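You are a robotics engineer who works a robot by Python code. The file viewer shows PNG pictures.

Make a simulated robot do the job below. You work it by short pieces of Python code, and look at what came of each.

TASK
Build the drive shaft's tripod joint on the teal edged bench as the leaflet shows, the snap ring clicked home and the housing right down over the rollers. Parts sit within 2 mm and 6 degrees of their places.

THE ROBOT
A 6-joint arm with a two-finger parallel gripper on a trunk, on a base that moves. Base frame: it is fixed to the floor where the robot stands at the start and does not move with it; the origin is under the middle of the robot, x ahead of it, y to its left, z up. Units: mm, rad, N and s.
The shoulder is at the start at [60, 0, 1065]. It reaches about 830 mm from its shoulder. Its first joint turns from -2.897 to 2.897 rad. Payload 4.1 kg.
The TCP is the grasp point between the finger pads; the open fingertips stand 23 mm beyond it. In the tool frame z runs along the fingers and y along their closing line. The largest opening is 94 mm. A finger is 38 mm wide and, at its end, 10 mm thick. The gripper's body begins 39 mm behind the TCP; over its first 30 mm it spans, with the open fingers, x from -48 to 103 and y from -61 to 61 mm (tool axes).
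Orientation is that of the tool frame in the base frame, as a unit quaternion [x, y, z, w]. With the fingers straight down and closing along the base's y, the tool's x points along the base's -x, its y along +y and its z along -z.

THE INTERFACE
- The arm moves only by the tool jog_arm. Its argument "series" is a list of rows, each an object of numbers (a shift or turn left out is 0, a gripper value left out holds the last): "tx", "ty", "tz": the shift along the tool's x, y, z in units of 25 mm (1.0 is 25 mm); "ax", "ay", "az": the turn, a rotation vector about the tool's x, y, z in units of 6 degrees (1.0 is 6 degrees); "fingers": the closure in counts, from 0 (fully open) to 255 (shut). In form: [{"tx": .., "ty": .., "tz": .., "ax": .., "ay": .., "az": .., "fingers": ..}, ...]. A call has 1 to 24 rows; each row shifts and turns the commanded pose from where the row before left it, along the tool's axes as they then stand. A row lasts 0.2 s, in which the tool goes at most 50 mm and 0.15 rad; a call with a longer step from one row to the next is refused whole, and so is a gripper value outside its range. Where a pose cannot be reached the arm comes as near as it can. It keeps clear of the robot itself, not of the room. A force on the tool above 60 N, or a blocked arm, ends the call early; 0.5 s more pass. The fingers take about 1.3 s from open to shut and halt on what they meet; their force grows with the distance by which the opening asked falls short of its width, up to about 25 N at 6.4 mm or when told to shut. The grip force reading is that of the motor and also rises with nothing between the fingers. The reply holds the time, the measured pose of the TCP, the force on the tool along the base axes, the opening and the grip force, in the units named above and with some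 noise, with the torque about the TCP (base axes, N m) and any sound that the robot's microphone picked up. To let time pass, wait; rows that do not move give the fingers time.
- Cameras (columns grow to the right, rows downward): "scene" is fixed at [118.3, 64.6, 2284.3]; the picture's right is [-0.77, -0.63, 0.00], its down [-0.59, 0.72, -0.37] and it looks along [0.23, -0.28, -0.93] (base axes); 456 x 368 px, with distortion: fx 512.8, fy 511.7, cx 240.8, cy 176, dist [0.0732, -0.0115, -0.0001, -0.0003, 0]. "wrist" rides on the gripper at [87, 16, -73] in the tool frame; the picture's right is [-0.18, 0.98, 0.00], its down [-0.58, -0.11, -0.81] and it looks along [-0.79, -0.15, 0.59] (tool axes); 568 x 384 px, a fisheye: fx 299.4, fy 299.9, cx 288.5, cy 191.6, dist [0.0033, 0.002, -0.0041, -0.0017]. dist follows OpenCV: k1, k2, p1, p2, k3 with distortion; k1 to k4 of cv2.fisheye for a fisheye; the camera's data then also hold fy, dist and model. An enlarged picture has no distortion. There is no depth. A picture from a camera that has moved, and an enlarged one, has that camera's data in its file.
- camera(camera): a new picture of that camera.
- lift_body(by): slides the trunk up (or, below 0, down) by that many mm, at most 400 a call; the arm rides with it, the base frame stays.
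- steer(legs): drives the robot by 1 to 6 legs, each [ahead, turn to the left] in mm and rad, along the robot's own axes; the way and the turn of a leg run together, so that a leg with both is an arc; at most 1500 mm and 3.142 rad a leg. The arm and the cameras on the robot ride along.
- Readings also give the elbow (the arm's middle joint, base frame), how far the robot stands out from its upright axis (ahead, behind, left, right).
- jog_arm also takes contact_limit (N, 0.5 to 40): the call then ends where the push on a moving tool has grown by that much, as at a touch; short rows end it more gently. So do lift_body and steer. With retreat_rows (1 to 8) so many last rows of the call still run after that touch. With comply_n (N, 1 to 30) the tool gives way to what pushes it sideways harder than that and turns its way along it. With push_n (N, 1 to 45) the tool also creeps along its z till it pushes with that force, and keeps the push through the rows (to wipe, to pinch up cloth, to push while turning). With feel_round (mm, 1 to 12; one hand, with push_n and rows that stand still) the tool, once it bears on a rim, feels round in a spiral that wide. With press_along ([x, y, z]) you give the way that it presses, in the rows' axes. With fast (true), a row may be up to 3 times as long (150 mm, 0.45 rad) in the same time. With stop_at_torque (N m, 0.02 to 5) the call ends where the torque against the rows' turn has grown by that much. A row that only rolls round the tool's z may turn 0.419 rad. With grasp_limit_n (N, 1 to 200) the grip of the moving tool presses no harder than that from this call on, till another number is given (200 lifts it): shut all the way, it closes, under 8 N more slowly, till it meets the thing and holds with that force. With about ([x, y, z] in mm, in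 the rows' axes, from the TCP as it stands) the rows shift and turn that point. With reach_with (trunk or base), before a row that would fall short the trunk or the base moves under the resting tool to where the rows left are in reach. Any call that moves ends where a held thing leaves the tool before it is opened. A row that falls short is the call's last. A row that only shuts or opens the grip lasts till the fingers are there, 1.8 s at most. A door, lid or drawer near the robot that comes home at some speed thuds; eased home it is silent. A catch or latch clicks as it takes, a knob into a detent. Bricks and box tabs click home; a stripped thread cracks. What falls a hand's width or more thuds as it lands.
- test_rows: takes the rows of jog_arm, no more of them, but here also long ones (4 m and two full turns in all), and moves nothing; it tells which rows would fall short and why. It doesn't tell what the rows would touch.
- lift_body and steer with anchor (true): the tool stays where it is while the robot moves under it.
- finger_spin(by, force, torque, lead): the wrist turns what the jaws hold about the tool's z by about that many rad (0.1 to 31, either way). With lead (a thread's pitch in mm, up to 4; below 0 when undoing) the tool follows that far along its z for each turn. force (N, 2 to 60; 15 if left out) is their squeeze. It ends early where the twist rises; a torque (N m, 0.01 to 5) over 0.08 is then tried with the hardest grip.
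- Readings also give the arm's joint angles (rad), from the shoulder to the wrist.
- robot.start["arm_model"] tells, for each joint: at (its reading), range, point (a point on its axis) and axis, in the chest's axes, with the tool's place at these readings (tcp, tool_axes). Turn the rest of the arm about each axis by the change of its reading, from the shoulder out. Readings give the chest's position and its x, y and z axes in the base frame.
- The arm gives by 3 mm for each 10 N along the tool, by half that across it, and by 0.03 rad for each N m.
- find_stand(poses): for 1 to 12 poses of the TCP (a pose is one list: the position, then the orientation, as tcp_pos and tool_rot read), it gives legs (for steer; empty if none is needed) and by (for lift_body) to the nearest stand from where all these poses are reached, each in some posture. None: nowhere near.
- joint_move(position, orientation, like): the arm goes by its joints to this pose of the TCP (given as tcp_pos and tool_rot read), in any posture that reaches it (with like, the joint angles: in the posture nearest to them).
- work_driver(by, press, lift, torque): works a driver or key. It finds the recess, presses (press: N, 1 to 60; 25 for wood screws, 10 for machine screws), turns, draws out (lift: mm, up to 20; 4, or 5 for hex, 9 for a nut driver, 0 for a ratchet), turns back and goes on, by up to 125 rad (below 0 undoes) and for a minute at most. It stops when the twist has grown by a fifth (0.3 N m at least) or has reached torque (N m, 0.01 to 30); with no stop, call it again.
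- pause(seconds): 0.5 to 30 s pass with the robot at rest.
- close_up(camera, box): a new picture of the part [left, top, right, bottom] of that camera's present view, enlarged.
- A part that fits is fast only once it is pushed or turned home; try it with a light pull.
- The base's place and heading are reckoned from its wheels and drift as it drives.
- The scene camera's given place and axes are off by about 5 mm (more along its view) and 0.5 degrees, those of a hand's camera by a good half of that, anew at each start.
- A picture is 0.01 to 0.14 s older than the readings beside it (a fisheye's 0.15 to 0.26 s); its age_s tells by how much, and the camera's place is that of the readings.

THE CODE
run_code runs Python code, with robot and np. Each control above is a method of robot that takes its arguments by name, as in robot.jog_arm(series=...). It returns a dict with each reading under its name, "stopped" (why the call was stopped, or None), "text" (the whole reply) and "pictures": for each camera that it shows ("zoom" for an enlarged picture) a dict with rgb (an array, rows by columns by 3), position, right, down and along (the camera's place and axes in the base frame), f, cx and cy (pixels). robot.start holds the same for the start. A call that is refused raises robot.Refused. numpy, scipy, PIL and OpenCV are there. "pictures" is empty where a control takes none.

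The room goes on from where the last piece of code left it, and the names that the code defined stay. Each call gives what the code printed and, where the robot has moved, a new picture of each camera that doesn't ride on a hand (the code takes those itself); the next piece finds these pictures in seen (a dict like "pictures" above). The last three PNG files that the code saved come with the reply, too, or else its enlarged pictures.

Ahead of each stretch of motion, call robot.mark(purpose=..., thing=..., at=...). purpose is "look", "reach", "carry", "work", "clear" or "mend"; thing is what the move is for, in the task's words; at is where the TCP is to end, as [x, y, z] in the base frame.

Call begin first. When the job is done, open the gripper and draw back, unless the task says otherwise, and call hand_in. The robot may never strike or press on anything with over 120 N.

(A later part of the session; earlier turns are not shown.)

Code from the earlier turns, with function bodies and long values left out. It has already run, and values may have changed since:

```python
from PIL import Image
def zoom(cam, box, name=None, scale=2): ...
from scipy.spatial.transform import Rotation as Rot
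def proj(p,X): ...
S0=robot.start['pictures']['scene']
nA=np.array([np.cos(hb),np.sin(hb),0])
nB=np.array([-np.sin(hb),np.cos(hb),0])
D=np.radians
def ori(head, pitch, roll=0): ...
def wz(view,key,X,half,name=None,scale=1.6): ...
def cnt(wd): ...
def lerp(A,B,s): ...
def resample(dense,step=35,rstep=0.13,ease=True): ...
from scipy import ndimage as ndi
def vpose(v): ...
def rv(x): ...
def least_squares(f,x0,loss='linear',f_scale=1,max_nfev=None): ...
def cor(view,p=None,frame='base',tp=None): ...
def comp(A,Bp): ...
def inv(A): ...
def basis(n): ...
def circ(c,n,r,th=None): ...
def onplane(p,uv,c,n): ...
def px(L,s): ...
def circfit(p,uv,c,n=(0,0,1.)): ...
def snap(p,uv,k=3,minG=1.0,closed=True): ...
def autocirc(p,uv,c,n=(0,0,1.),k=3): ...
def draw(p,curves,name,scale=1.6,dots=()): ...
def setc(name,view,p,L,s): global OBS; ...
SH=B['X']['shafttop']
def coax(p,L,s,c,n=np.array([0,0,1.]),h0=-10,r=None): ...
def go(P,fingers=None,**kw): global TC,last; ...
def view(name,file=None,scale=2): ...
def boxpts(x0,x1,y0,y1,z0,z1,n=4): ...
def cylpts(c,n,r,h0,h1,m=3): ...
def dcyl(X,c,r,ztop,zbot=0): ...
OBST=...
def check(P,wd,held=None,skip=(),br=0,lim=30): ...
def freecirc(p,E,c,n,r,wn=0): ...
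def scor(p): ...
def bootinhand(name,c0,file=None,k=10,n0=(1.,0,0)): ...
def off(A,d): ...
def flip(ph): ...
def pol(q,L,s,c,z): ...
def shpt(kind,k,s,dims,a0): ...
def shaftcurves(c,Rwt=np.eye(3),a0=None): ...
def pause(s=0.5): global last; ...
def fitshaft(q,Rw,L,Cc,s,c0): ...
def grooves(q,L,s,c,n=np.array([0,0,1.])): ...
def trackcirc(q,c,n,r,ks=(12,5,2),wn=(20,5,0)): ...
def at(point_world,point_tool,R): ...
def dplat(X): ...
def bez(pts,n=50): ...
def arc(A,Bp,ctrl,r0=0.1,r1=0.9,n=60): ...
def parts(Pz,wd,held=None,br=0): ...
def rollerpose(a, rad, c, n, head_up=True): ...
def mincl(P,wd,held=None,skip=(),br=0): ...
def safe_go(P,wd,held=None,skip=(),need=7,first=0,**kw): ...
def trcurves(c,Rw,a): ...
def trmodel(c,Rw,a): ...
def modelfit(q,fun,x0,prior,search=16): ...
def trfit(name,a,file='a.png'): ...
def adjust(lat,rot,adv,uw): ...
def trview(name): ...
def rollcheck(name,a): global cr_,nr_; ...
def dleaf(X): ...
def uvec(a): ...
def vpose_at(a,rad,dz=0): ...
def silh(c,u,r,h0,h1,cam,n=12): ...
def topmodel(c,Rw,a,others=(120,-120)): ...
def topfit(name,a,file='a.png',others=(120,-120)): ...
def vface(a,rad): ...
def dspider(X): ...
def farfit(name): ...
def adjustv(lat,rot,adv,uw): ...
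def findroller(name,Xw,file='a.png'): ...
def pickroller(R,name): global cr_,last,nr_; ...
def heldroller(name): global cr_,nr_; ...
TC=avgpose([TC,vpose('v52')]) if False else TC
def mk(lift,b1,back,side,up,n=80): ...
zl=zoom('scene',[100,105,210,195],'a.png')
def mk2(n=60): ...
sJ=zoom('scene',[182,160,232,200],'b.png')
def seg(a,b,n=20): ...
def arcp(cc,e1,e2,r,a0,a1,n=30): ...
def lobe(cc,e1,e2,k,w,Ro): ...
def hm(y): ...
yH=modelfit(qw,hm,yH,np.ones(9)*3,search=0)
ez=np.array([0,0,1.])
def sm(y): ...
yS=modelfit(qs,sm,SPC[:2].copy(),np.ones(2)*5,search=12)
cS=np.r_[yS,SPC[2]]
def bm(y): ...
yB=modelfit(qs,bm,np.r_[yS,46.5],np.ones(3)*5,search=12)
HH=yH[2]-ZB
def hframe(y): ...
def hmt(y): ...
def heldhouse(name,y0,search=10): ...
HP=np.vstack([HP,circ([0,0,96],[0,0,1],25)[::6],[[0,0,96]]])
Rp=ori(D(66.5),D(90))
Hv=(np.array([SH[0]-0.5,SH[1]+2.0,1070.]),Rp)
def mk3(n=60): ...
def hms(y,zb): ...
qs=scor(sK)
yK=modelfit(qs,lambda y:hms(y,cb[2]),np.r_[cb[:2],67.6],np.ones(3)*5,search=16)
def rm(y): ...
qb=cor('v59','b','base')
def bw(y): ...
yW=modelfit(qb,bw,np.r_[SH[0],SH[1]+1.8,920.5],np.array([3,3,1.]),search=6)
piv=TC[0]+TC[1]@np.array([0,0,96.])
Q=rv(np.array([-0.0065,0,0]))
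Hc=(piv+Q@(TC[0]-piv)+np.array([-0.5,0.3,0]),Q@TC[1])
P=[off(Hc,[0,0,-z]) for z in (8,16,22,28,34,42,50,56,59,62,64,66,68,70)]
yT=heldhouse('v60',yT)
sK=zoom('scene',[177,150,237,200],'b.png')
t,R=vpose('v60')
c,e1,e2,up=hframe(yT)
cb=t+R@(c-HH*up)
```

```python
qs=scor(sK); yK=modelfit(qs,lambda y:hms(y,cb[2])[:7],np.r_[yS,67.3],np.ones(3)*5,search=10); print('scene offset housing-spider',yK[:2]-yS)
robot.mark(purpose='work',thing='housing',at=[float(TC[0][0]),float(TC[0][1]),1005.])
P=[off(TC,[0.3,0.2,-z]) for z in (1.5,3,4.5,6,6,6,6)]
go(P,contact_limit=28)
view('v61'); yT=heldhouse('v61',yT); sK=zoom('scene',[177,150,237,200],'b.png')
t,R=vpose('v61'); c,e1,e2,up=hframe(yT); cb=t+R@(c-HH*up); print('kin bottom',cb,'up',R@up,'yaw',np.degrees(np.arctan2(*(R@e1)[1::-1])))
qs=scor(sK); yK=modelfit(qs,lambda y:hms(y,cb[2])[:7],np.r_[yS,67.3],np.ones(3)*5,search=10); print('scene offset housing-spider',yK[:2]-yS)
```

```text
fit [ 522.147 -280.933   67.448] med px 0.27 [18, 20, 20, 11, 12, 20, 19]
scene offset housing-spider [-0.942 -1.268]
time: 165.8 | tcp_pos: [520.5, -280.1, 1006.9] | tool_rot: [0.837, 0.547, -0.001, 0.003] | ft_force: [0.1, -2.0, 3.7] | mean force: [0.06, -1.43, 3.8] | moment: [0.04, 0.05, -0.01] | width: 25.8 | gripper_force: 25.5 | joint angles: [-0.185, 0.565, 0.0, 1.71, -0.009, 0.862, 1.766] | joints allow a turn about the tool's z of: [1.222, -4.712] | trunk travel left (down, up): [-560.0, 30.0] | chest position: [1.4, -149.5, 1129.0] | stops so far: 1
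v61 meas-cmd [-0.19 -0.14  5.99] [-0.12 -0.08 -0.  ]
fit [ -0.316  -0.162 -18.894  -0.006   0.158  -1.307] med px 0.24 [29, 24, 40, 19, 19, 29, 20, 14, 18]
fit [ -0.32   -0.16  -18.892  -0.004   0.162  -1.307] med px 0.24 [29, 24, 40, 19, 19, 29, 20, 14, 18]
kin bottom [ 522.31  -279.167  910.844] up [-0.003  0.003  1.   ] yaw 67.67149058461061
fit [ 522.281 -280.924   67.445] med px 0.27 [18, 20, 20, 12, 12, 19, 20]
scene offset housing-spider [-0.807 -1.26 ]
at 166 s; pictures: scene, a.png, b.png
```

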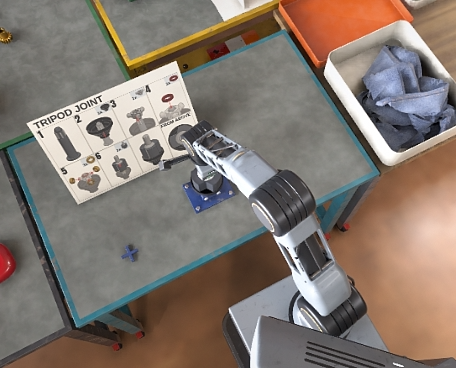

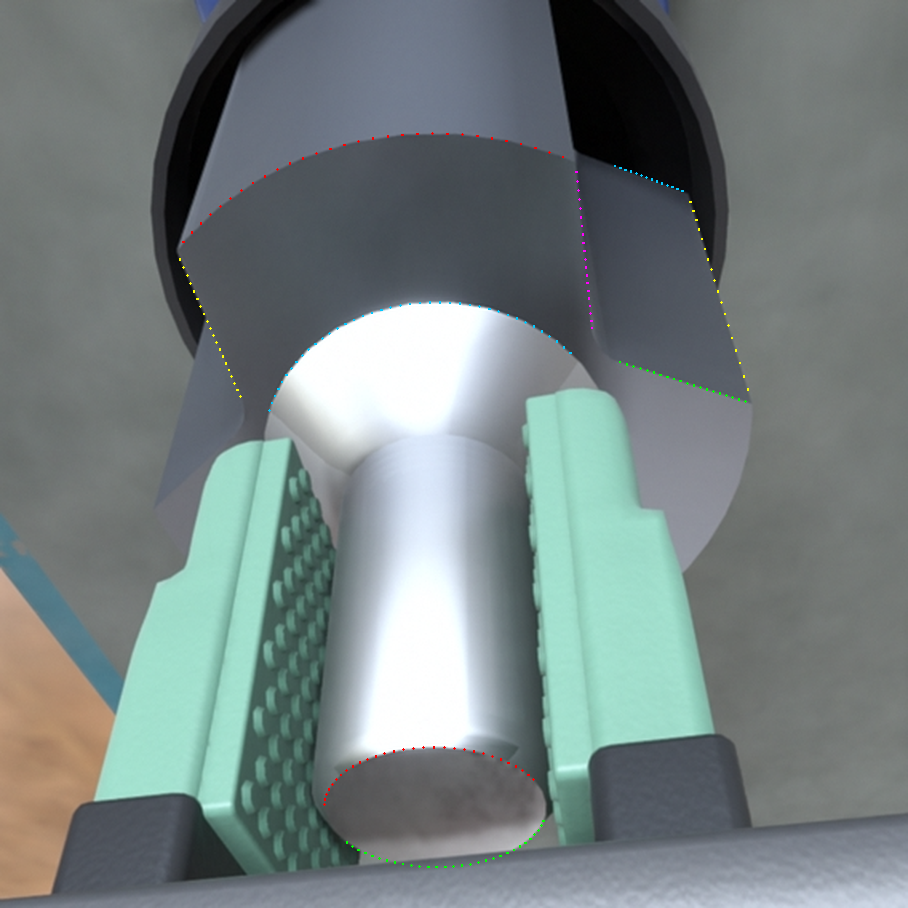

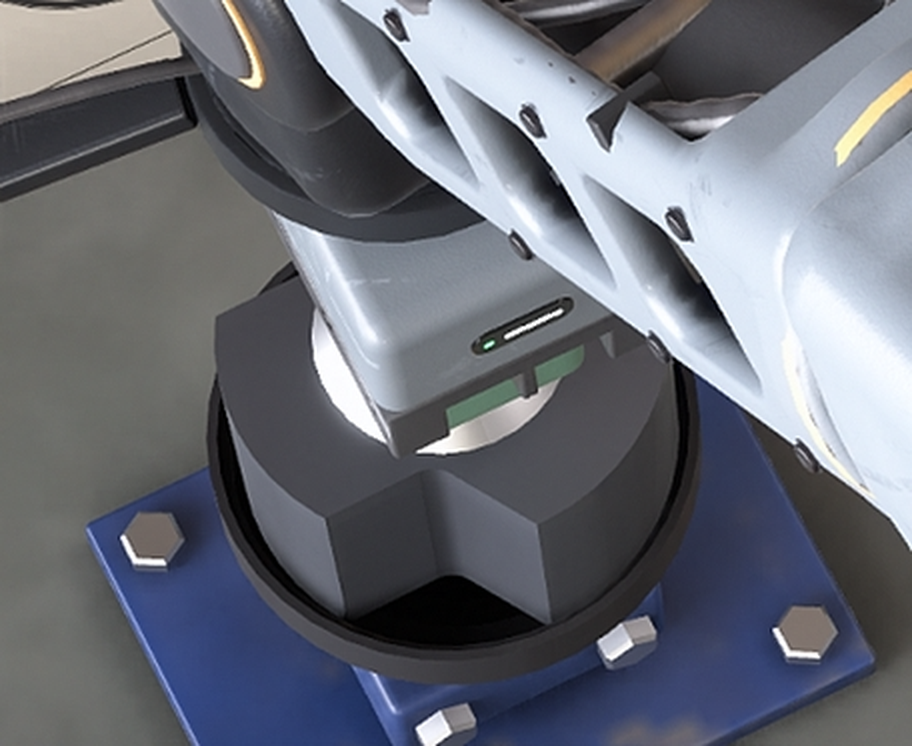

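```python
def bm2(y):
    c=np.array([y[0],y[1],920.5]); e1=uvec(D(139.6)); e2=uvec(D(229.6))
    return [arcp(c,e1,e2,46.83,86,104,14),arcp(c,e1,e2,46.83,-108,-86,14),arcp(c-y[2]*ez,e1,e2,46.83,-70,70,40)]
y_before=modelfit(scor(sJ),bm2,np.r_[yB[:2],12],np.array([5,5,5.]),search=4)
y_now=modelfit(scor(sK),bm2,y_before,np.array([5,5,0.01]),search=8); print('boot before',y_before[:2]-yS,'now',y_now[:2]-yS)
draw(scor(sK),bm2(y_now),'b.png',2)
# rectified leaflet picture
ql=scor(zl); bs=np.arange(60,-94,-0.17); ss=np.arange(110,0,-0.17); ang=np.arctan(0.581)
Bq,Sq=np.meshgrid(bs,ss); Zq=825+Sq*np.cos(ang); Aq=724+Sq*np.sin(ang)
X=Aq.reshape(-1,1)*nA+Bq.reshape(-1,1)*nB+Zq.reshape(-1,1)*ez
uv=proj(ql,X); im=np.stack([ndi.map_coordinates(ql['rgb'][...,k].astype(float),[uv[:,1],uv[:,0]],order=3) for k in range(3)],-1).reshape(*Bq.shape,3)
LF=np.clip(im,0,255).astype(np.uint8); Image.fromarray(LF).resize((LF.shape[1]*3//2,LF.shape[0]*3//2),Image.LANCZOS).save('a.png')
```

```text
fit [ 523.365 -279.796   13.987] med px 0.07 [14, 14, 40]
fit [ 522.77  -279.888   13.987] med px 0.12 [10, 14, 40]
boot before [ 0.276 -0.132] now [-0.319 -0.223]
at 166 s; pictures: b.png, a.png
```

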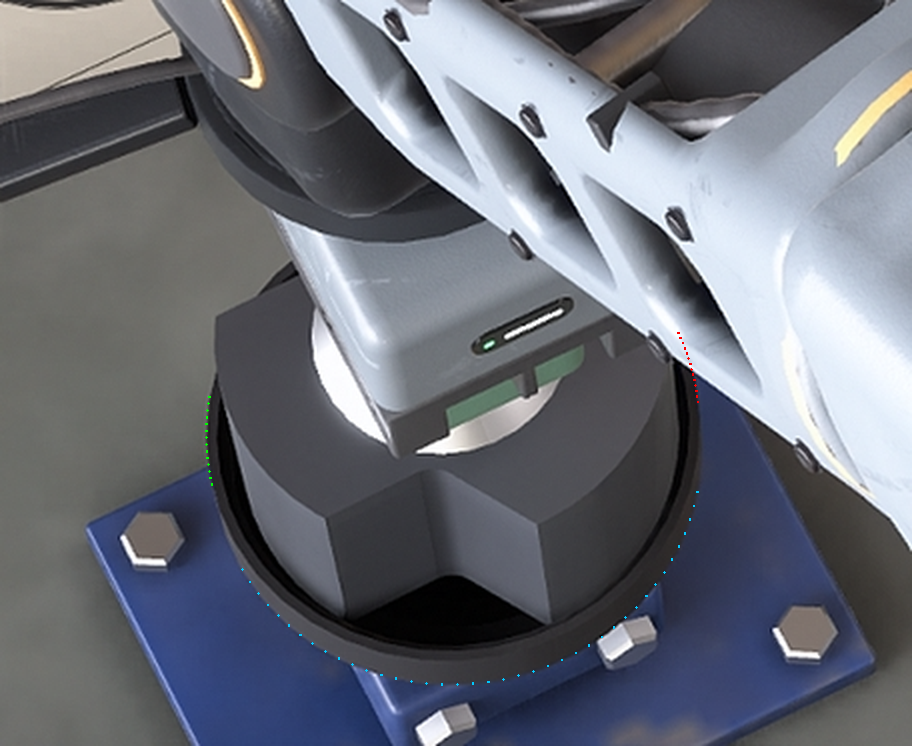

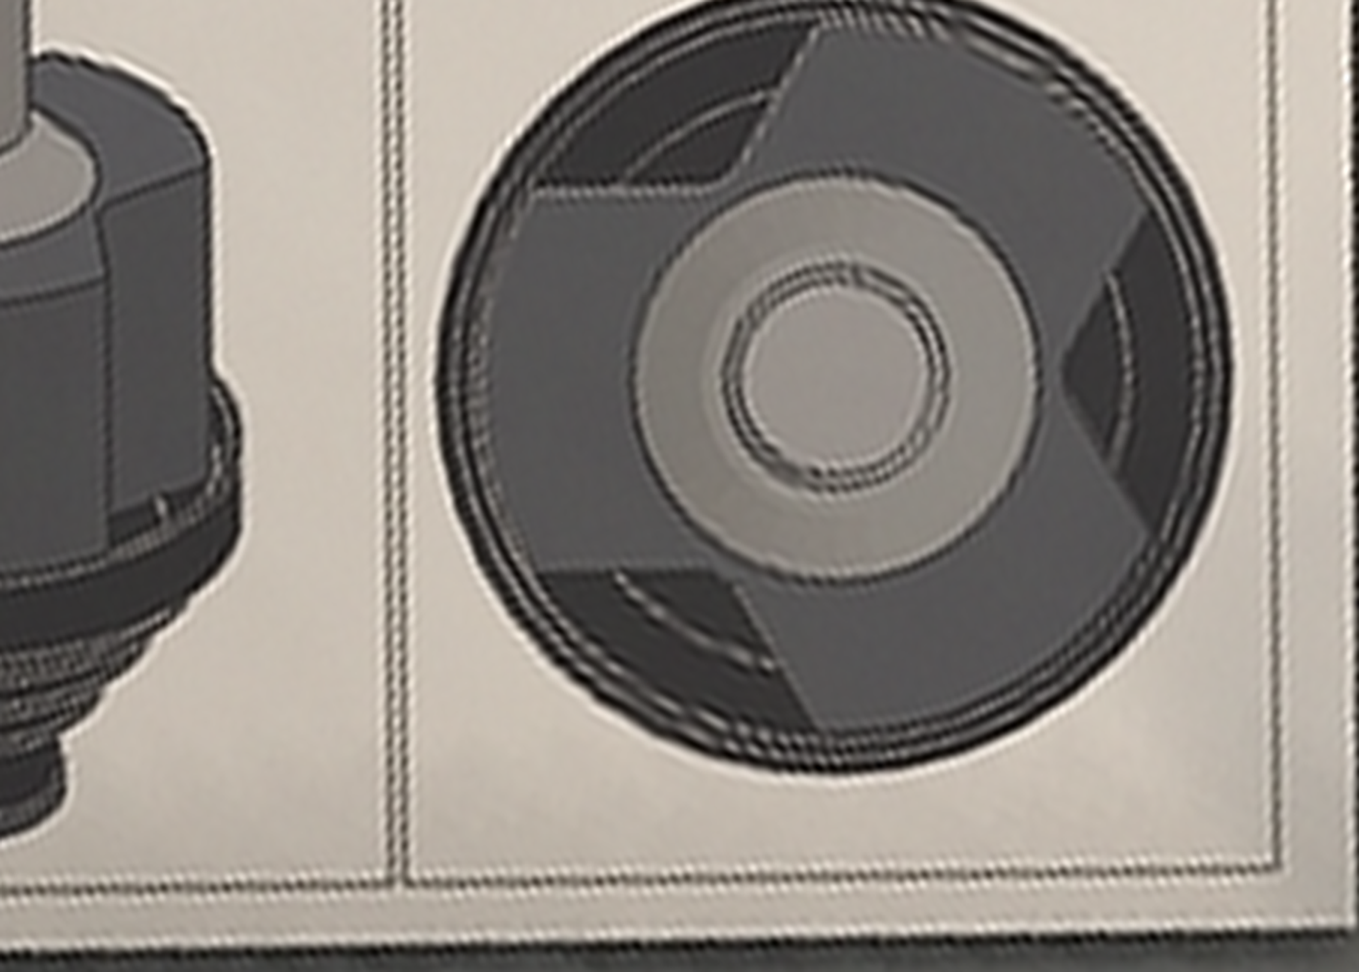

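```python
bs=np.arange(110,10,-0.15); ss=np.arange(135,5,-0.15)
Bq,Sq=np.meshgrid(bs,ss); Zq=825+Sq*np.cos(ang); Aq=724+Sq*np.sin(ang)
X=Aq.reshape(-1,1)*nA+Bq.reshape(-1,1)*nB+Zq.reshape(-1,1)*ez
uv=proj(ql,X); im=np.stack([ndi.map_coordinates(ql['rgb'][...,k].astype(float),[uv[:,1],uv[:,0]],order=3) for k in range(3)],-1).reshape(*Bq.shape,3)
LF=np.clip(im*1.15,0,255).astype(np.uint8); Image.fromarray(LF).save('a.png')
g=im.mean(2); 
from scipy.ndimage import label,binary_fill_holes
m=binary_fill_holes(g<135); lb,n=label(m); m=lb==lb[450,330]
for v in range(0,m.shape[0],20):
    xs=np.where(m[v])[0]
    if len(xs): print(v,xs.min(),xs.max(),xs.max()-xs.min())
```

```text
40 300 300 0
60 241 347 106
80 229 355 126
100 230 355 125
120 229 355 126
140 230 356 126
160 230 355 125
180 230 356 126
200 230 356 126
220 175 427 252
240 137 460 323
260 113 481 368
280 100 490 390
300 94 492 398
320 94 492 398
340 94 493 399
360 95 493 398
380 95 493 398
400 94 493 399
420 95 493 398
440 95 493 398
460 90 505 415
480 77 514 437
500 72 516 444
520 72 515 443
540 72 515 443
560 72 515 443
580 75 510 435
600 87 497 410
620 109 475 366
640 125 458 333
660 145 441 296
680 166 418 252
700 181 405 224
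720 203 380 177
740 211 382 171
760 210 383 173
780 217 374 157
800 249 336 87
at 166 s; pictures: a.png
```

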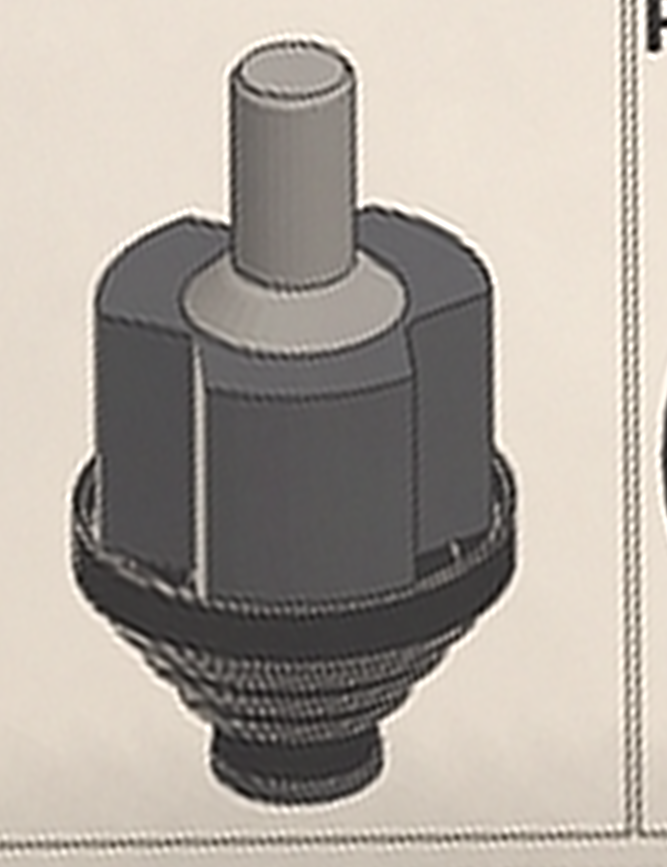

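```python
P=[off(TC,d) for d in ([0.2,0.3,3],[0.7,1.2,5],[0.7,1.2,5],[0.7,1.2,5])]
go(P)
def hcheck(name):
    global yT,sK,yK,cb
    view(name); yT=heldhouse(name,yT); sK=zoom('scene',[177,150,237,200],'b.png')
    t,R=vpose(name); c,e1,e2,up=hframe(yT); cb=t+R@(c-HH*up); print('kin bottom',cb,'up',R@up,'yaw',np.degrees(np.arctan2(*(R@e1)[1::-1])))
    qs=scor(sK); yK=modelfit(qs,lambda y:hms(y,911.8)[:7],np.r_[yS,67.3],np.ones(3)*5,search=10); print('scene offset housing-spider',yK[:2]-yS)
    y_now=modelfit(qs,bm2,y_before,np.array([5,5,0.01]),search=8); print('boot',y_now[:2]-yS)
hcheck('v62')
```

```text
time: 166.7 | tcp_pos: [523.2, -278.4, 1006.0] | tool_rot: [0.837, 0.547, -0.003, 0.002] | ft_force: [-0.5, -1.8, -9.0] | mean force: [-0.34, -0.81, -7.79] | moment: [-0.02, -0.03, 0.01] | width: 25.8 | gripper_force: 25.0 | joint angles: [-0.188, 0.564, 0.0, 1.71, -0.009, 0.867, 1.77] | joints allow a turn about the tool's z of: [1.222, -4.712] | trunk travel left (down, up): [-560.0, 30.0] | chest position: [0.0, -149.3, 1129.6] | stops so far: 1
v62 meas-cmd [ 0.1  -0.75  0.09] [-0.18  0.14 -0.  ]
fit [ -0.311  -0.158 -18.897  -0.005   0.151  -1.309] med px 0.23 [29, 24, 40, 19, 20, 29, 20, 14, 17]
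fit [ -0.311  -0.158 -18.897  -0.007   0.151  -1.313] med px 0.24 [29, 24, 40, 19, 20, 29, 20, 14, 17]
kin bottom [ 522.93  -278.702  909.943] up [0.001 0.005 1.   ] yaw 67.67702346923163
fit [ 522.169 -279.462   67.369] med px 0.49 [18, 20, 20, 11, 12, 19, 20]
scene offset housing-spider [-0.919  0.203]
fit [ 522.762 -279.862   13.987] med px 0.16 [7, 14, 40]
boot [-0.326 -0.198]
at 167 s; pictures: scene, a.png, b.png
```

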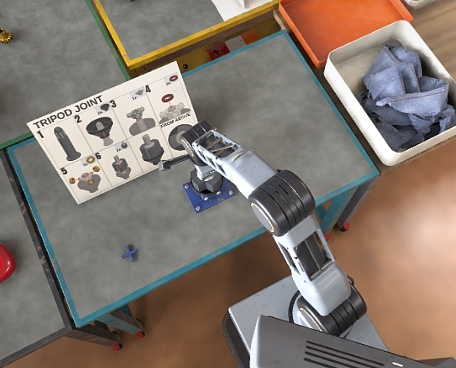

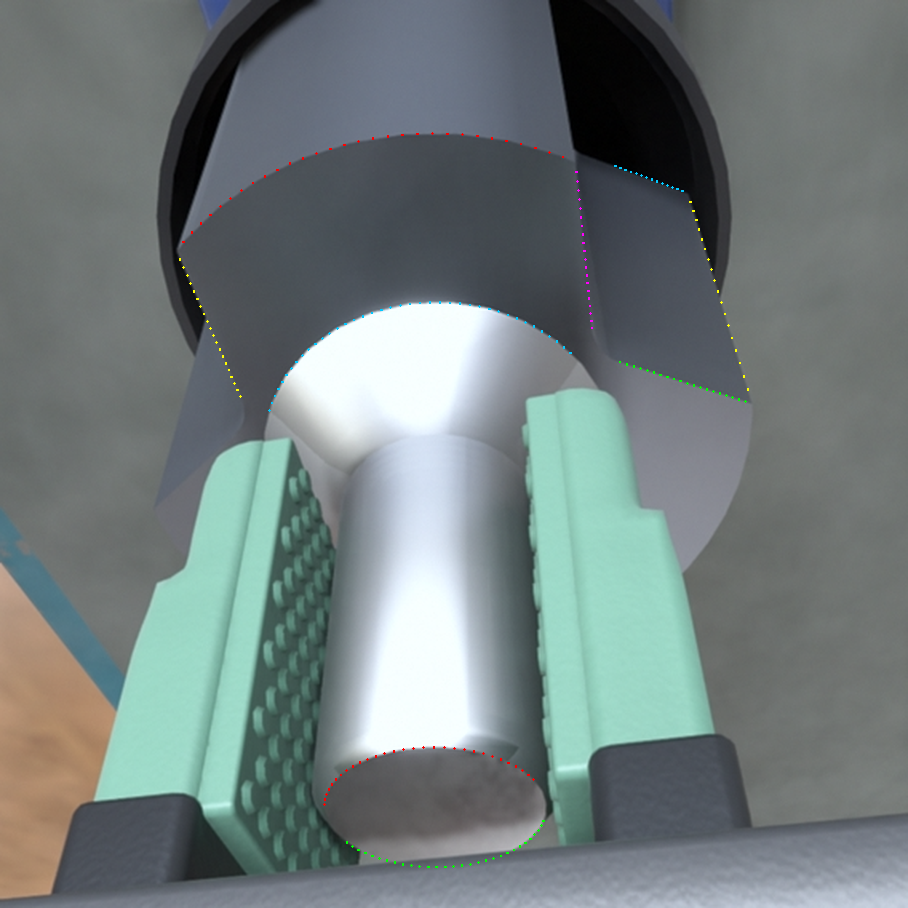

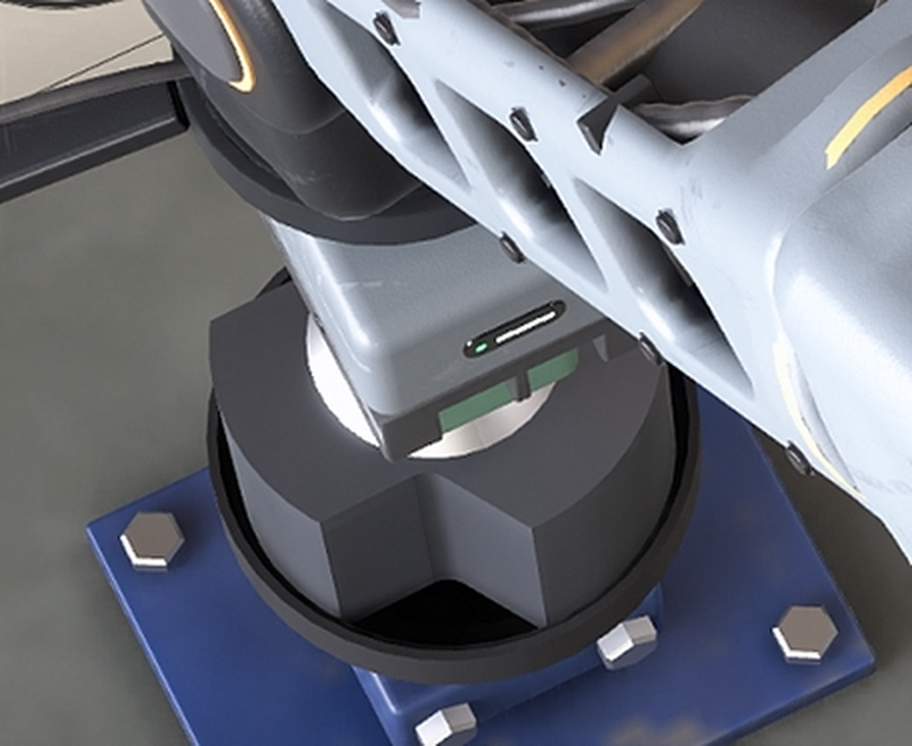

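```python
P=[off(TC,[0.2,0,-z]) for z in (2,4,5.5,5.5,5.5,5.5)]
go(P,contact_limit=28)
hcheck('v63')
```

```text
time: 168.1 | tcp_pos: [523.4, -278.3, 1006.0] | tool_rot: [0.837, 0.547, -0.003, 0.001] | ft_force: [-3.3, -1.3, 2.3] | mean force: [-3.9, -1.26, 2.79] | moment: [0.02, 0.12, 0.02] | width: 25.8 | gripper_force: 24.7 | joint angles: [-0.188, 0.569, 0.0, 1.705, -0.009, 0.869, 1.77] | joints allow a turn about the tool's z of: [1.222, -4.712] | trunk travel left (down, up): [-560.0, 30.0] | chest position: [-0.9, -147.8, 1129.4] | stops so far: 1
v63 meas-cmd [ 0.1  -0.62  5.6 ] [-0.1   0.18  0.01]
fit [ -0.308  -0.165 -18.904  -0.003   0.154  -1.307] med px 0.24 [29, 23, 40, 19, 19, 29, 20, 14, 17]
fit [ -0.311  -0.165 -18.903  -0.001   0.157  -1.3  ] med px 0.24 [29, 23, 40, 19, 20, 29, 20, 14, 17]
kin bottom [ 523.056 -278.414  909.963] up [0.002 0.003 1.   ] yaw 67.67481565145934
fit [ 522.427 -279.323   67.434] med px 0.45 [18, 20, 20, 11, 12, 19, 19]
scene offset housing-spider [-0.661  0.341]
fit [ 522.761 -279.875   13.987] med px 0.22 [7, 14, 40]
boot [-0.328 -0.21 ]
at 168 s; pictures: scene, a.png, b.png
```

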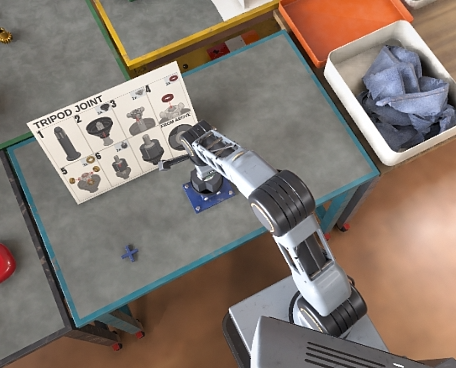

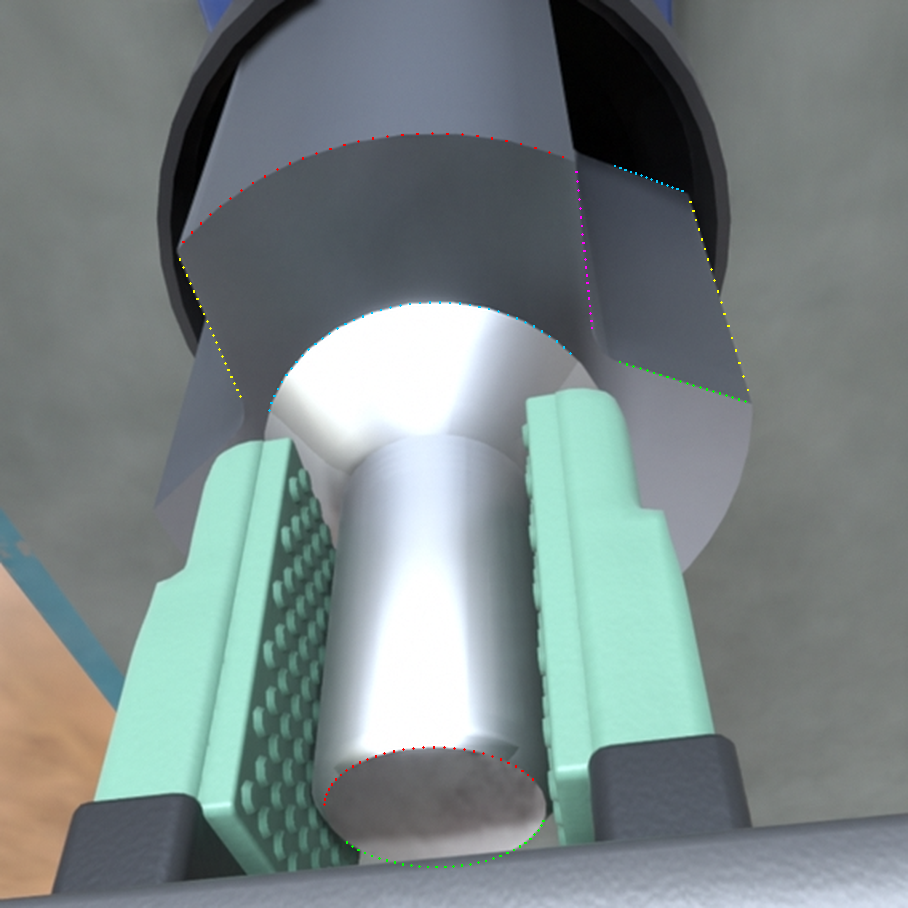

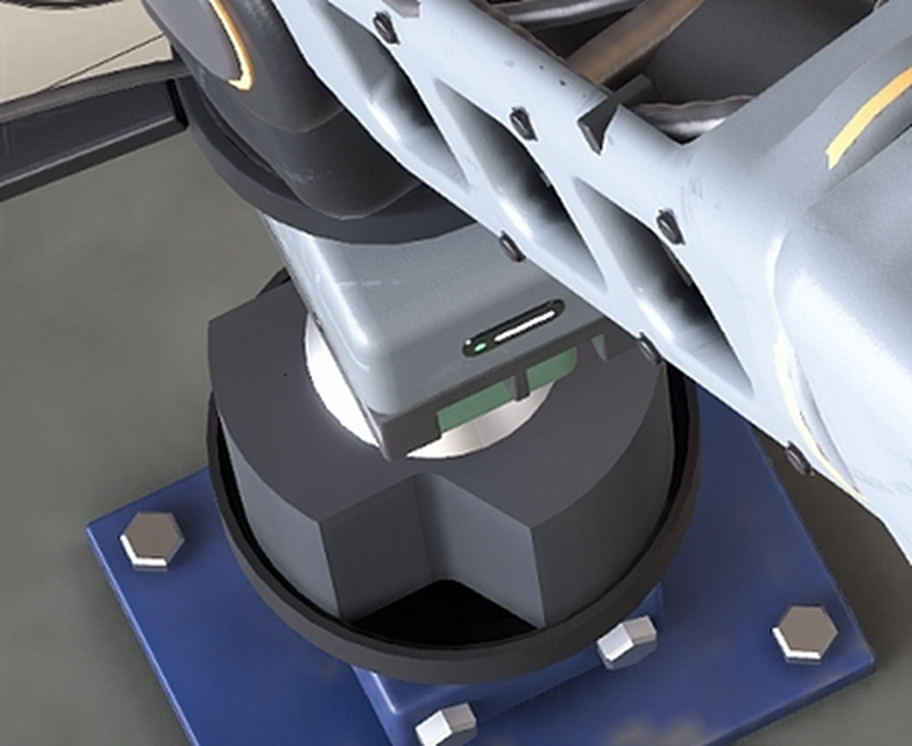

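```python
Pend=(TC[0]-120*nA-75*nB+np.array([0,0,115.]),TC[1])
robot.mark(purpose='clear',thing='housing',at=[float(v) for v in Pend[0]])
T1=off(TC,[-0.4,0,2.5])
go([T1]); 
go([T1,off(T1,[0,0,10]),off(T1,[0,0,32]),off(T1,[0,0,56]),off(T1,[0,0,56])],fingers=cnt(70))
view('v64','c.png'); wz('v64','h',(288,72),76); qw=cor('v64','h','base')
def hm2(y):
    Qm=Rot.from_rotvec(np.radians([y[4],y[5],0])).as_matrix()
    c=np.array(y[:3]); e1=Qm@uvec(D(y[3])); e2=Qm@uvec(D(y[3]+90)); up=Qm@ez; ct=c-yH[4]*up
    l0,l1,l2=[lobe(ct,e1,e2,k,yH[5],yH[6]) for k in range(3)]; b2=lobe(c-HH*up,e1,e2,2,yH[5],yH[6])
    return [arcp(c,e1,e2,yH[8],70,290),arcp(ct,e1,e2,yH[7],-130,120,50),l0['p'],l0['m'],l1['m'],l2['p'],l1['a'][:18],l2['a'][16:],b2['p'],seg(l2['cp'],b2['cp'])[1:-1]]
yF=modelfit(qw,hm2,np.r_[523.3,-278.2,1025,67.6,0,0],np.ones(6)*3,search=14); yF=modelfit(qw,hm2,yF,np.ones(6)*3,search=0); draw(qw,hm2(yF),'a.png')
sK=zoom('scene',[177,150,237,200],'b.png')
```

```text
time: 168.5 | tcp_pos: [523.4, -278.3, 1006.0] | tool_rot: [0.837, 0.547, -0.002, 0.002] | ft_force: [-2.2, 0.0, -1.2] | moment: [0.05, 0.05, 0.02] | width: 25.8 | gripper_force: 24.3 | joint angles: [-0.187, 0.567, 0.0, 1.709, -0.007, 0.867, 1.768] | joints allow a turn about the tool's z of: [1.222, -4.712] | trunk travel left (down, up): [-560.0, 30.0] | chest position: [-0.4, -147.7, 1129.3] | stops so far: 1
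time: 172.1 | tcp_pos: [521.3, -277.1, 1060.3] | tool_rot: [0.837, 0.548, -0.001, 0.002] | ft_force: [0.2, 0.5, 1.0] | moment: [-0.02, 0.01, 0.01] | width: 70.1 | gripper_force: 0.1 | joint angles: [-0.187, 0.478, 0.0, 1.672, -0.005, 0.991, 1.766] | joints allow a turn about the tool's z of: [1.222, -4.712] | trunk travel left (down, up): [-559.0, 31.0] | chest position: [0.1, -147.9, 1129.4] | stops so far: 1
v64 meas-cmd [-0.78  0.55  1.05] [-0.03  0.02 -0.  ]
fit [ 522.765 -277.05  1023.993   67.736   -0.012    0.025] med px 0.2 [30, 48, 20, 15, 19, 20, 18, 14, 18, 18]
fit [ 522.759 -277.05  1023.984   67.725   -0.008    0.024] med px 0.2 [30, 48, 20, 15, 19, 20, 18, 14, 18, 18]
at 172 s; pictures: scene, c.png, a.png, b.png
```

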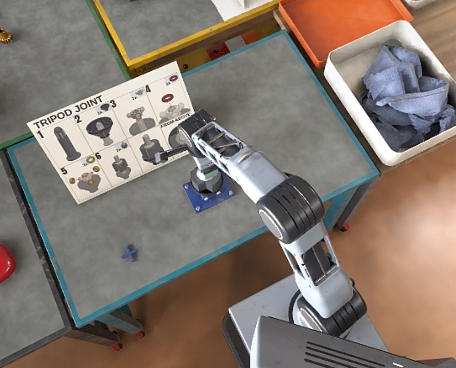

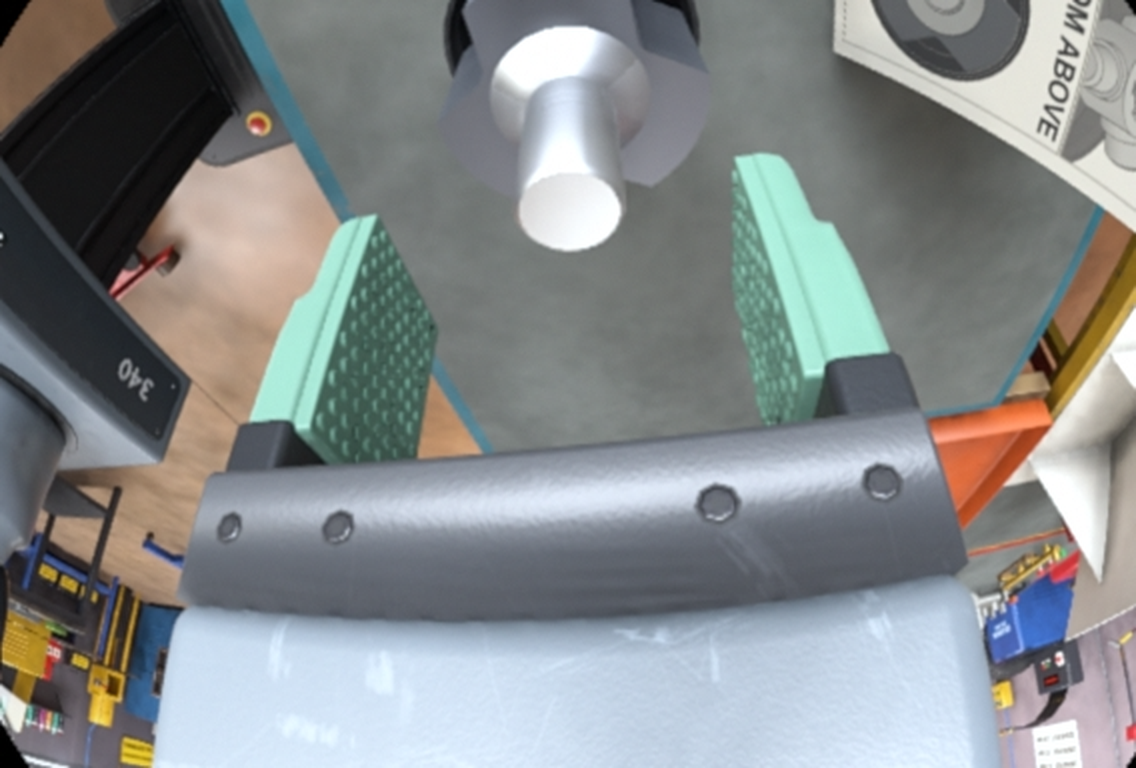

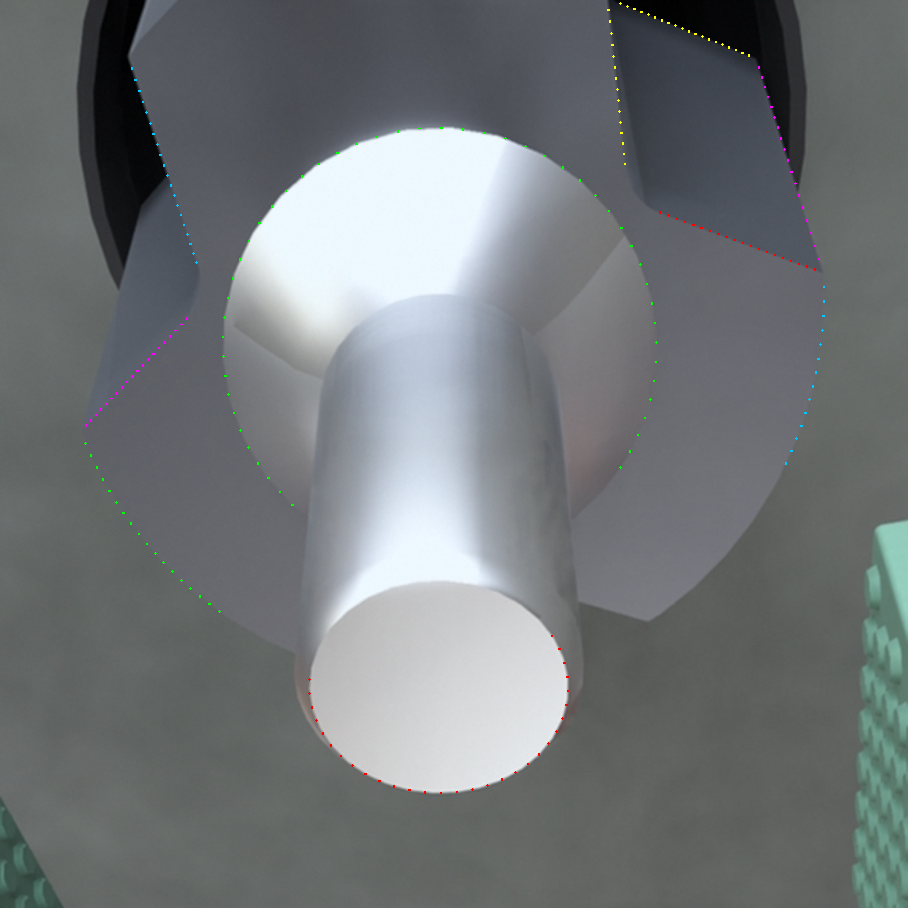

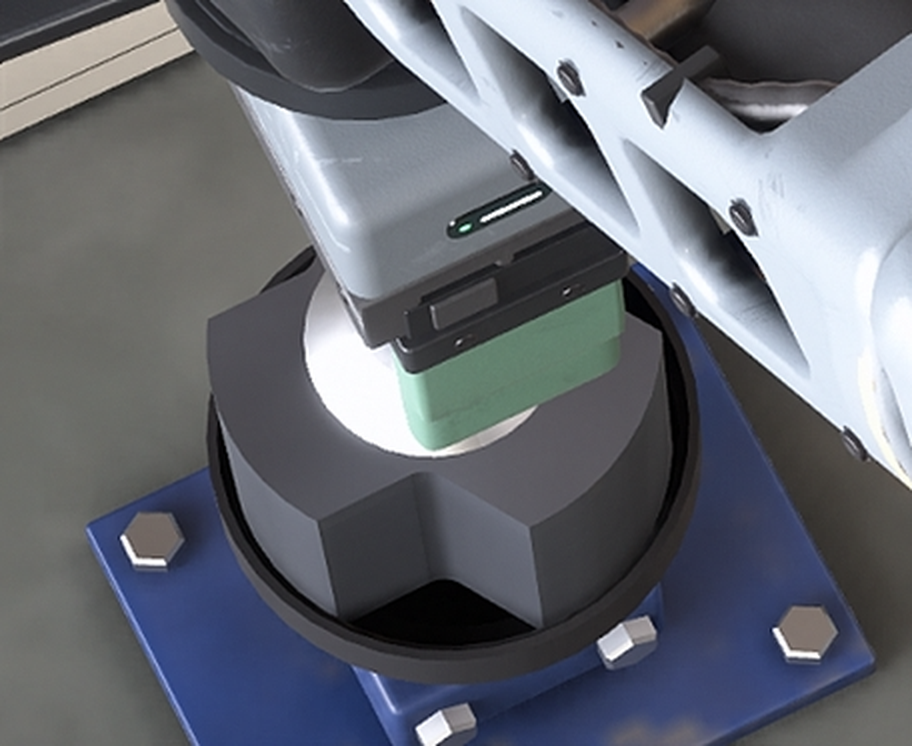

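```python
p0=TC[0]; p2=Pend[0]; p1=p0+np.array([0,0,55.])
P=resample([((1-s)**2*p0+2*s*(1-s)*p1+s*s*p2,TC[1]) for s in np.linspace(0,1,40)],step=35)
OBST['housing']=lambda X:np.minimum(dcyl(X,SH,14,1026),dcyl(X,SH,44,980))
safe_go(P+[P[-1]]*2,70)
sF=zoom('scene',[180,152,232,198],'b.png'); qs=scor(sF)
def hfin(y):
    Qm=Rot.from_rotvec(np.radians([y[3],y[4],0])).as_matrix(); cb_=np.array([y[0],y[1],910.3])
    cur=hms(y[:3],910.3)[:7]+[circ(cb_+HH*ez,ez,yH[8])]
    return [(C-cb_)@Qm.T+cb_ for C in cur]
yE=modelfit(qs,hfin,np.r_[yS,67.3,0,0],np.ones(5)*5,search=8); print('offset',yE[:2]-yS,'yaw',yE[2],'tilt',yE[3:])
print('boot',modelfit(qs,bm2,y_before,np.array([5,5,0.01]),search=8)[:2]-yS)
draw(qs,hfin(yE),'b.png',2)
now=robot.camera(camera='scene')['pictures']['scene']
Image.fromarray(np.hstack([S0['rgb'],now['rgb']]).astype(np.uint8)).resize((1824,736),Image.LANCZOS).save('a.png')
```

```text
rows 8 joint margin 26.9 {}
time: 173.8 | tcp_pos: [382.0, -298.1, 1114.7] | tool_rot: [0.837, 0.547, 0.0, 0.003] | ft_force: [-0.6, 0.1, 0.0] | mean force: [-0.17, 0.22, 0.27] | moment: [-0.03, 0.02, -0.01] | width: 70.1 | gripper_force: 0.0 | joint angles: [-0.047, 0.024, 0.0, 2.108, -0.003, 1.005, 1.625] | joints allow a turn about the tool's z of: [1.396, -4.538] | trunk travel left (down, up): [-559.0, 31.0] | chest position: [0.1, -147.9, 1129.4] | stops so far: 1
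fit [ 523.272 -279.783   67.291   -0.133   -0.138] med px 0.22 [19, 19, 15, 11, 12, 19, 20, 102]
offset [ 0.184 -0.118] yaw 67.29114426209334 tilt [-0.133 -0.138]
fit [ 522.762 -279.846   13.987] med px 0.22 [10, 14, 38]
boot [-0.327 -0.181]
at 174 s; pictures: scene, b.png, a.png
```

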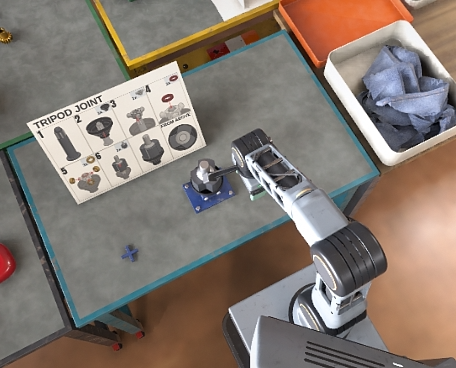

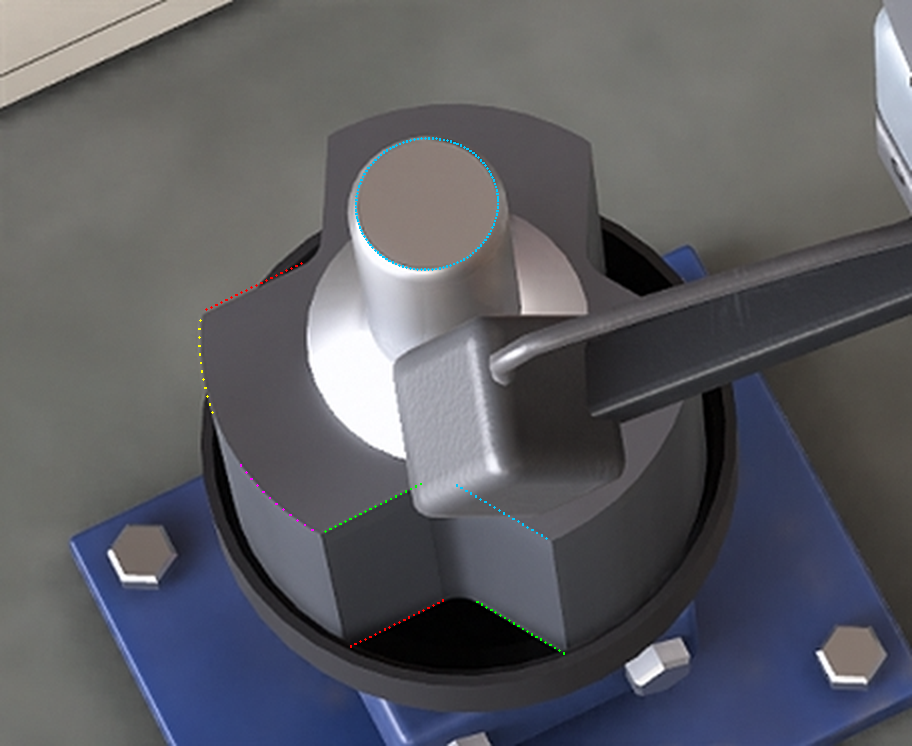

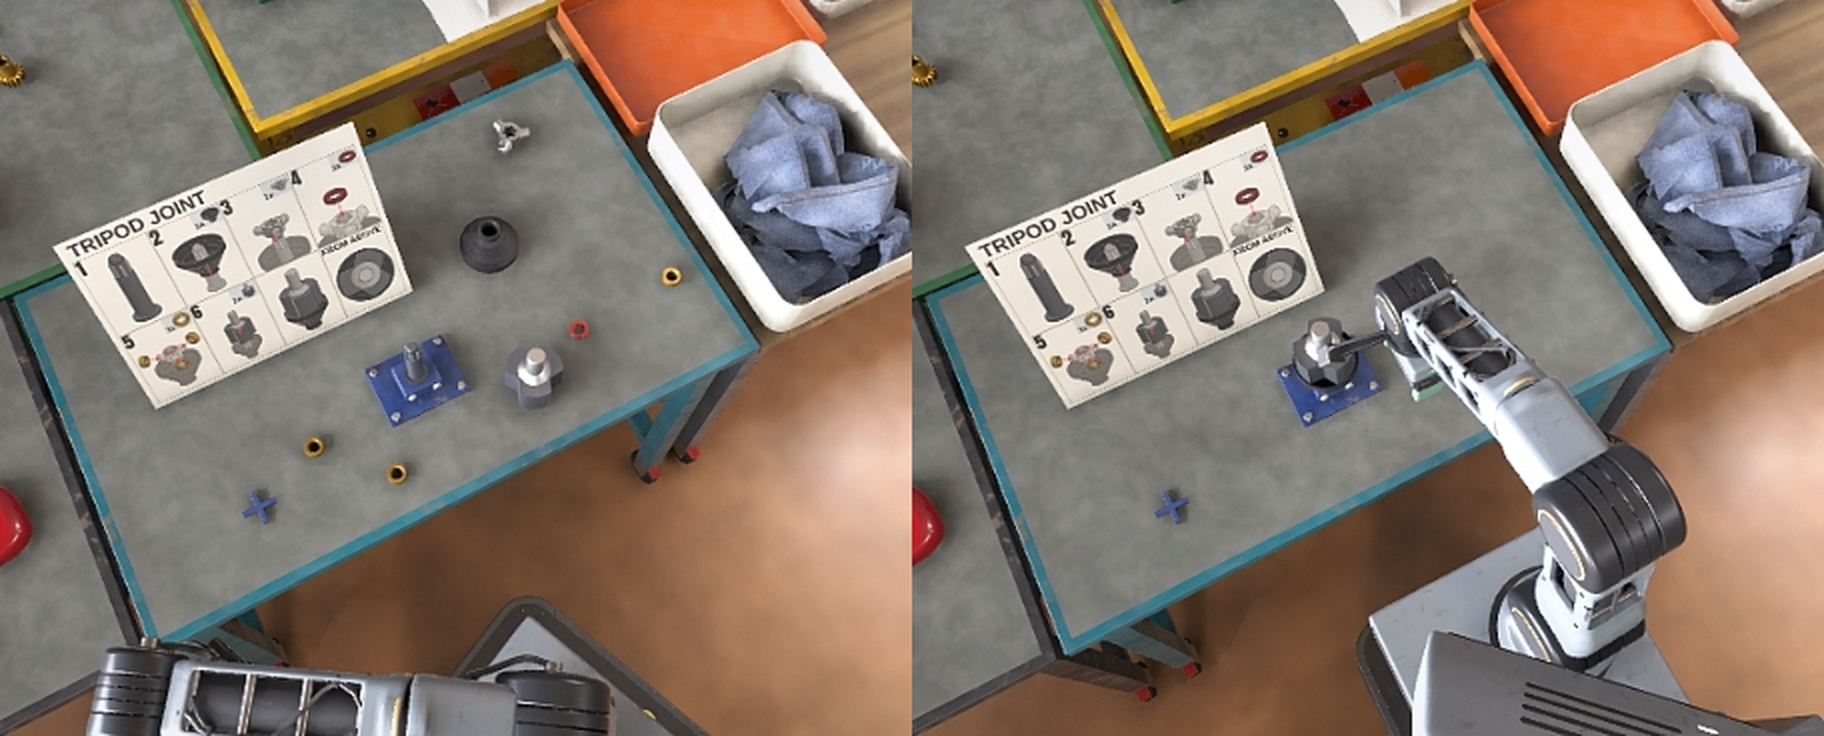

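Request:
hand_in()

```text
Handed in.
```

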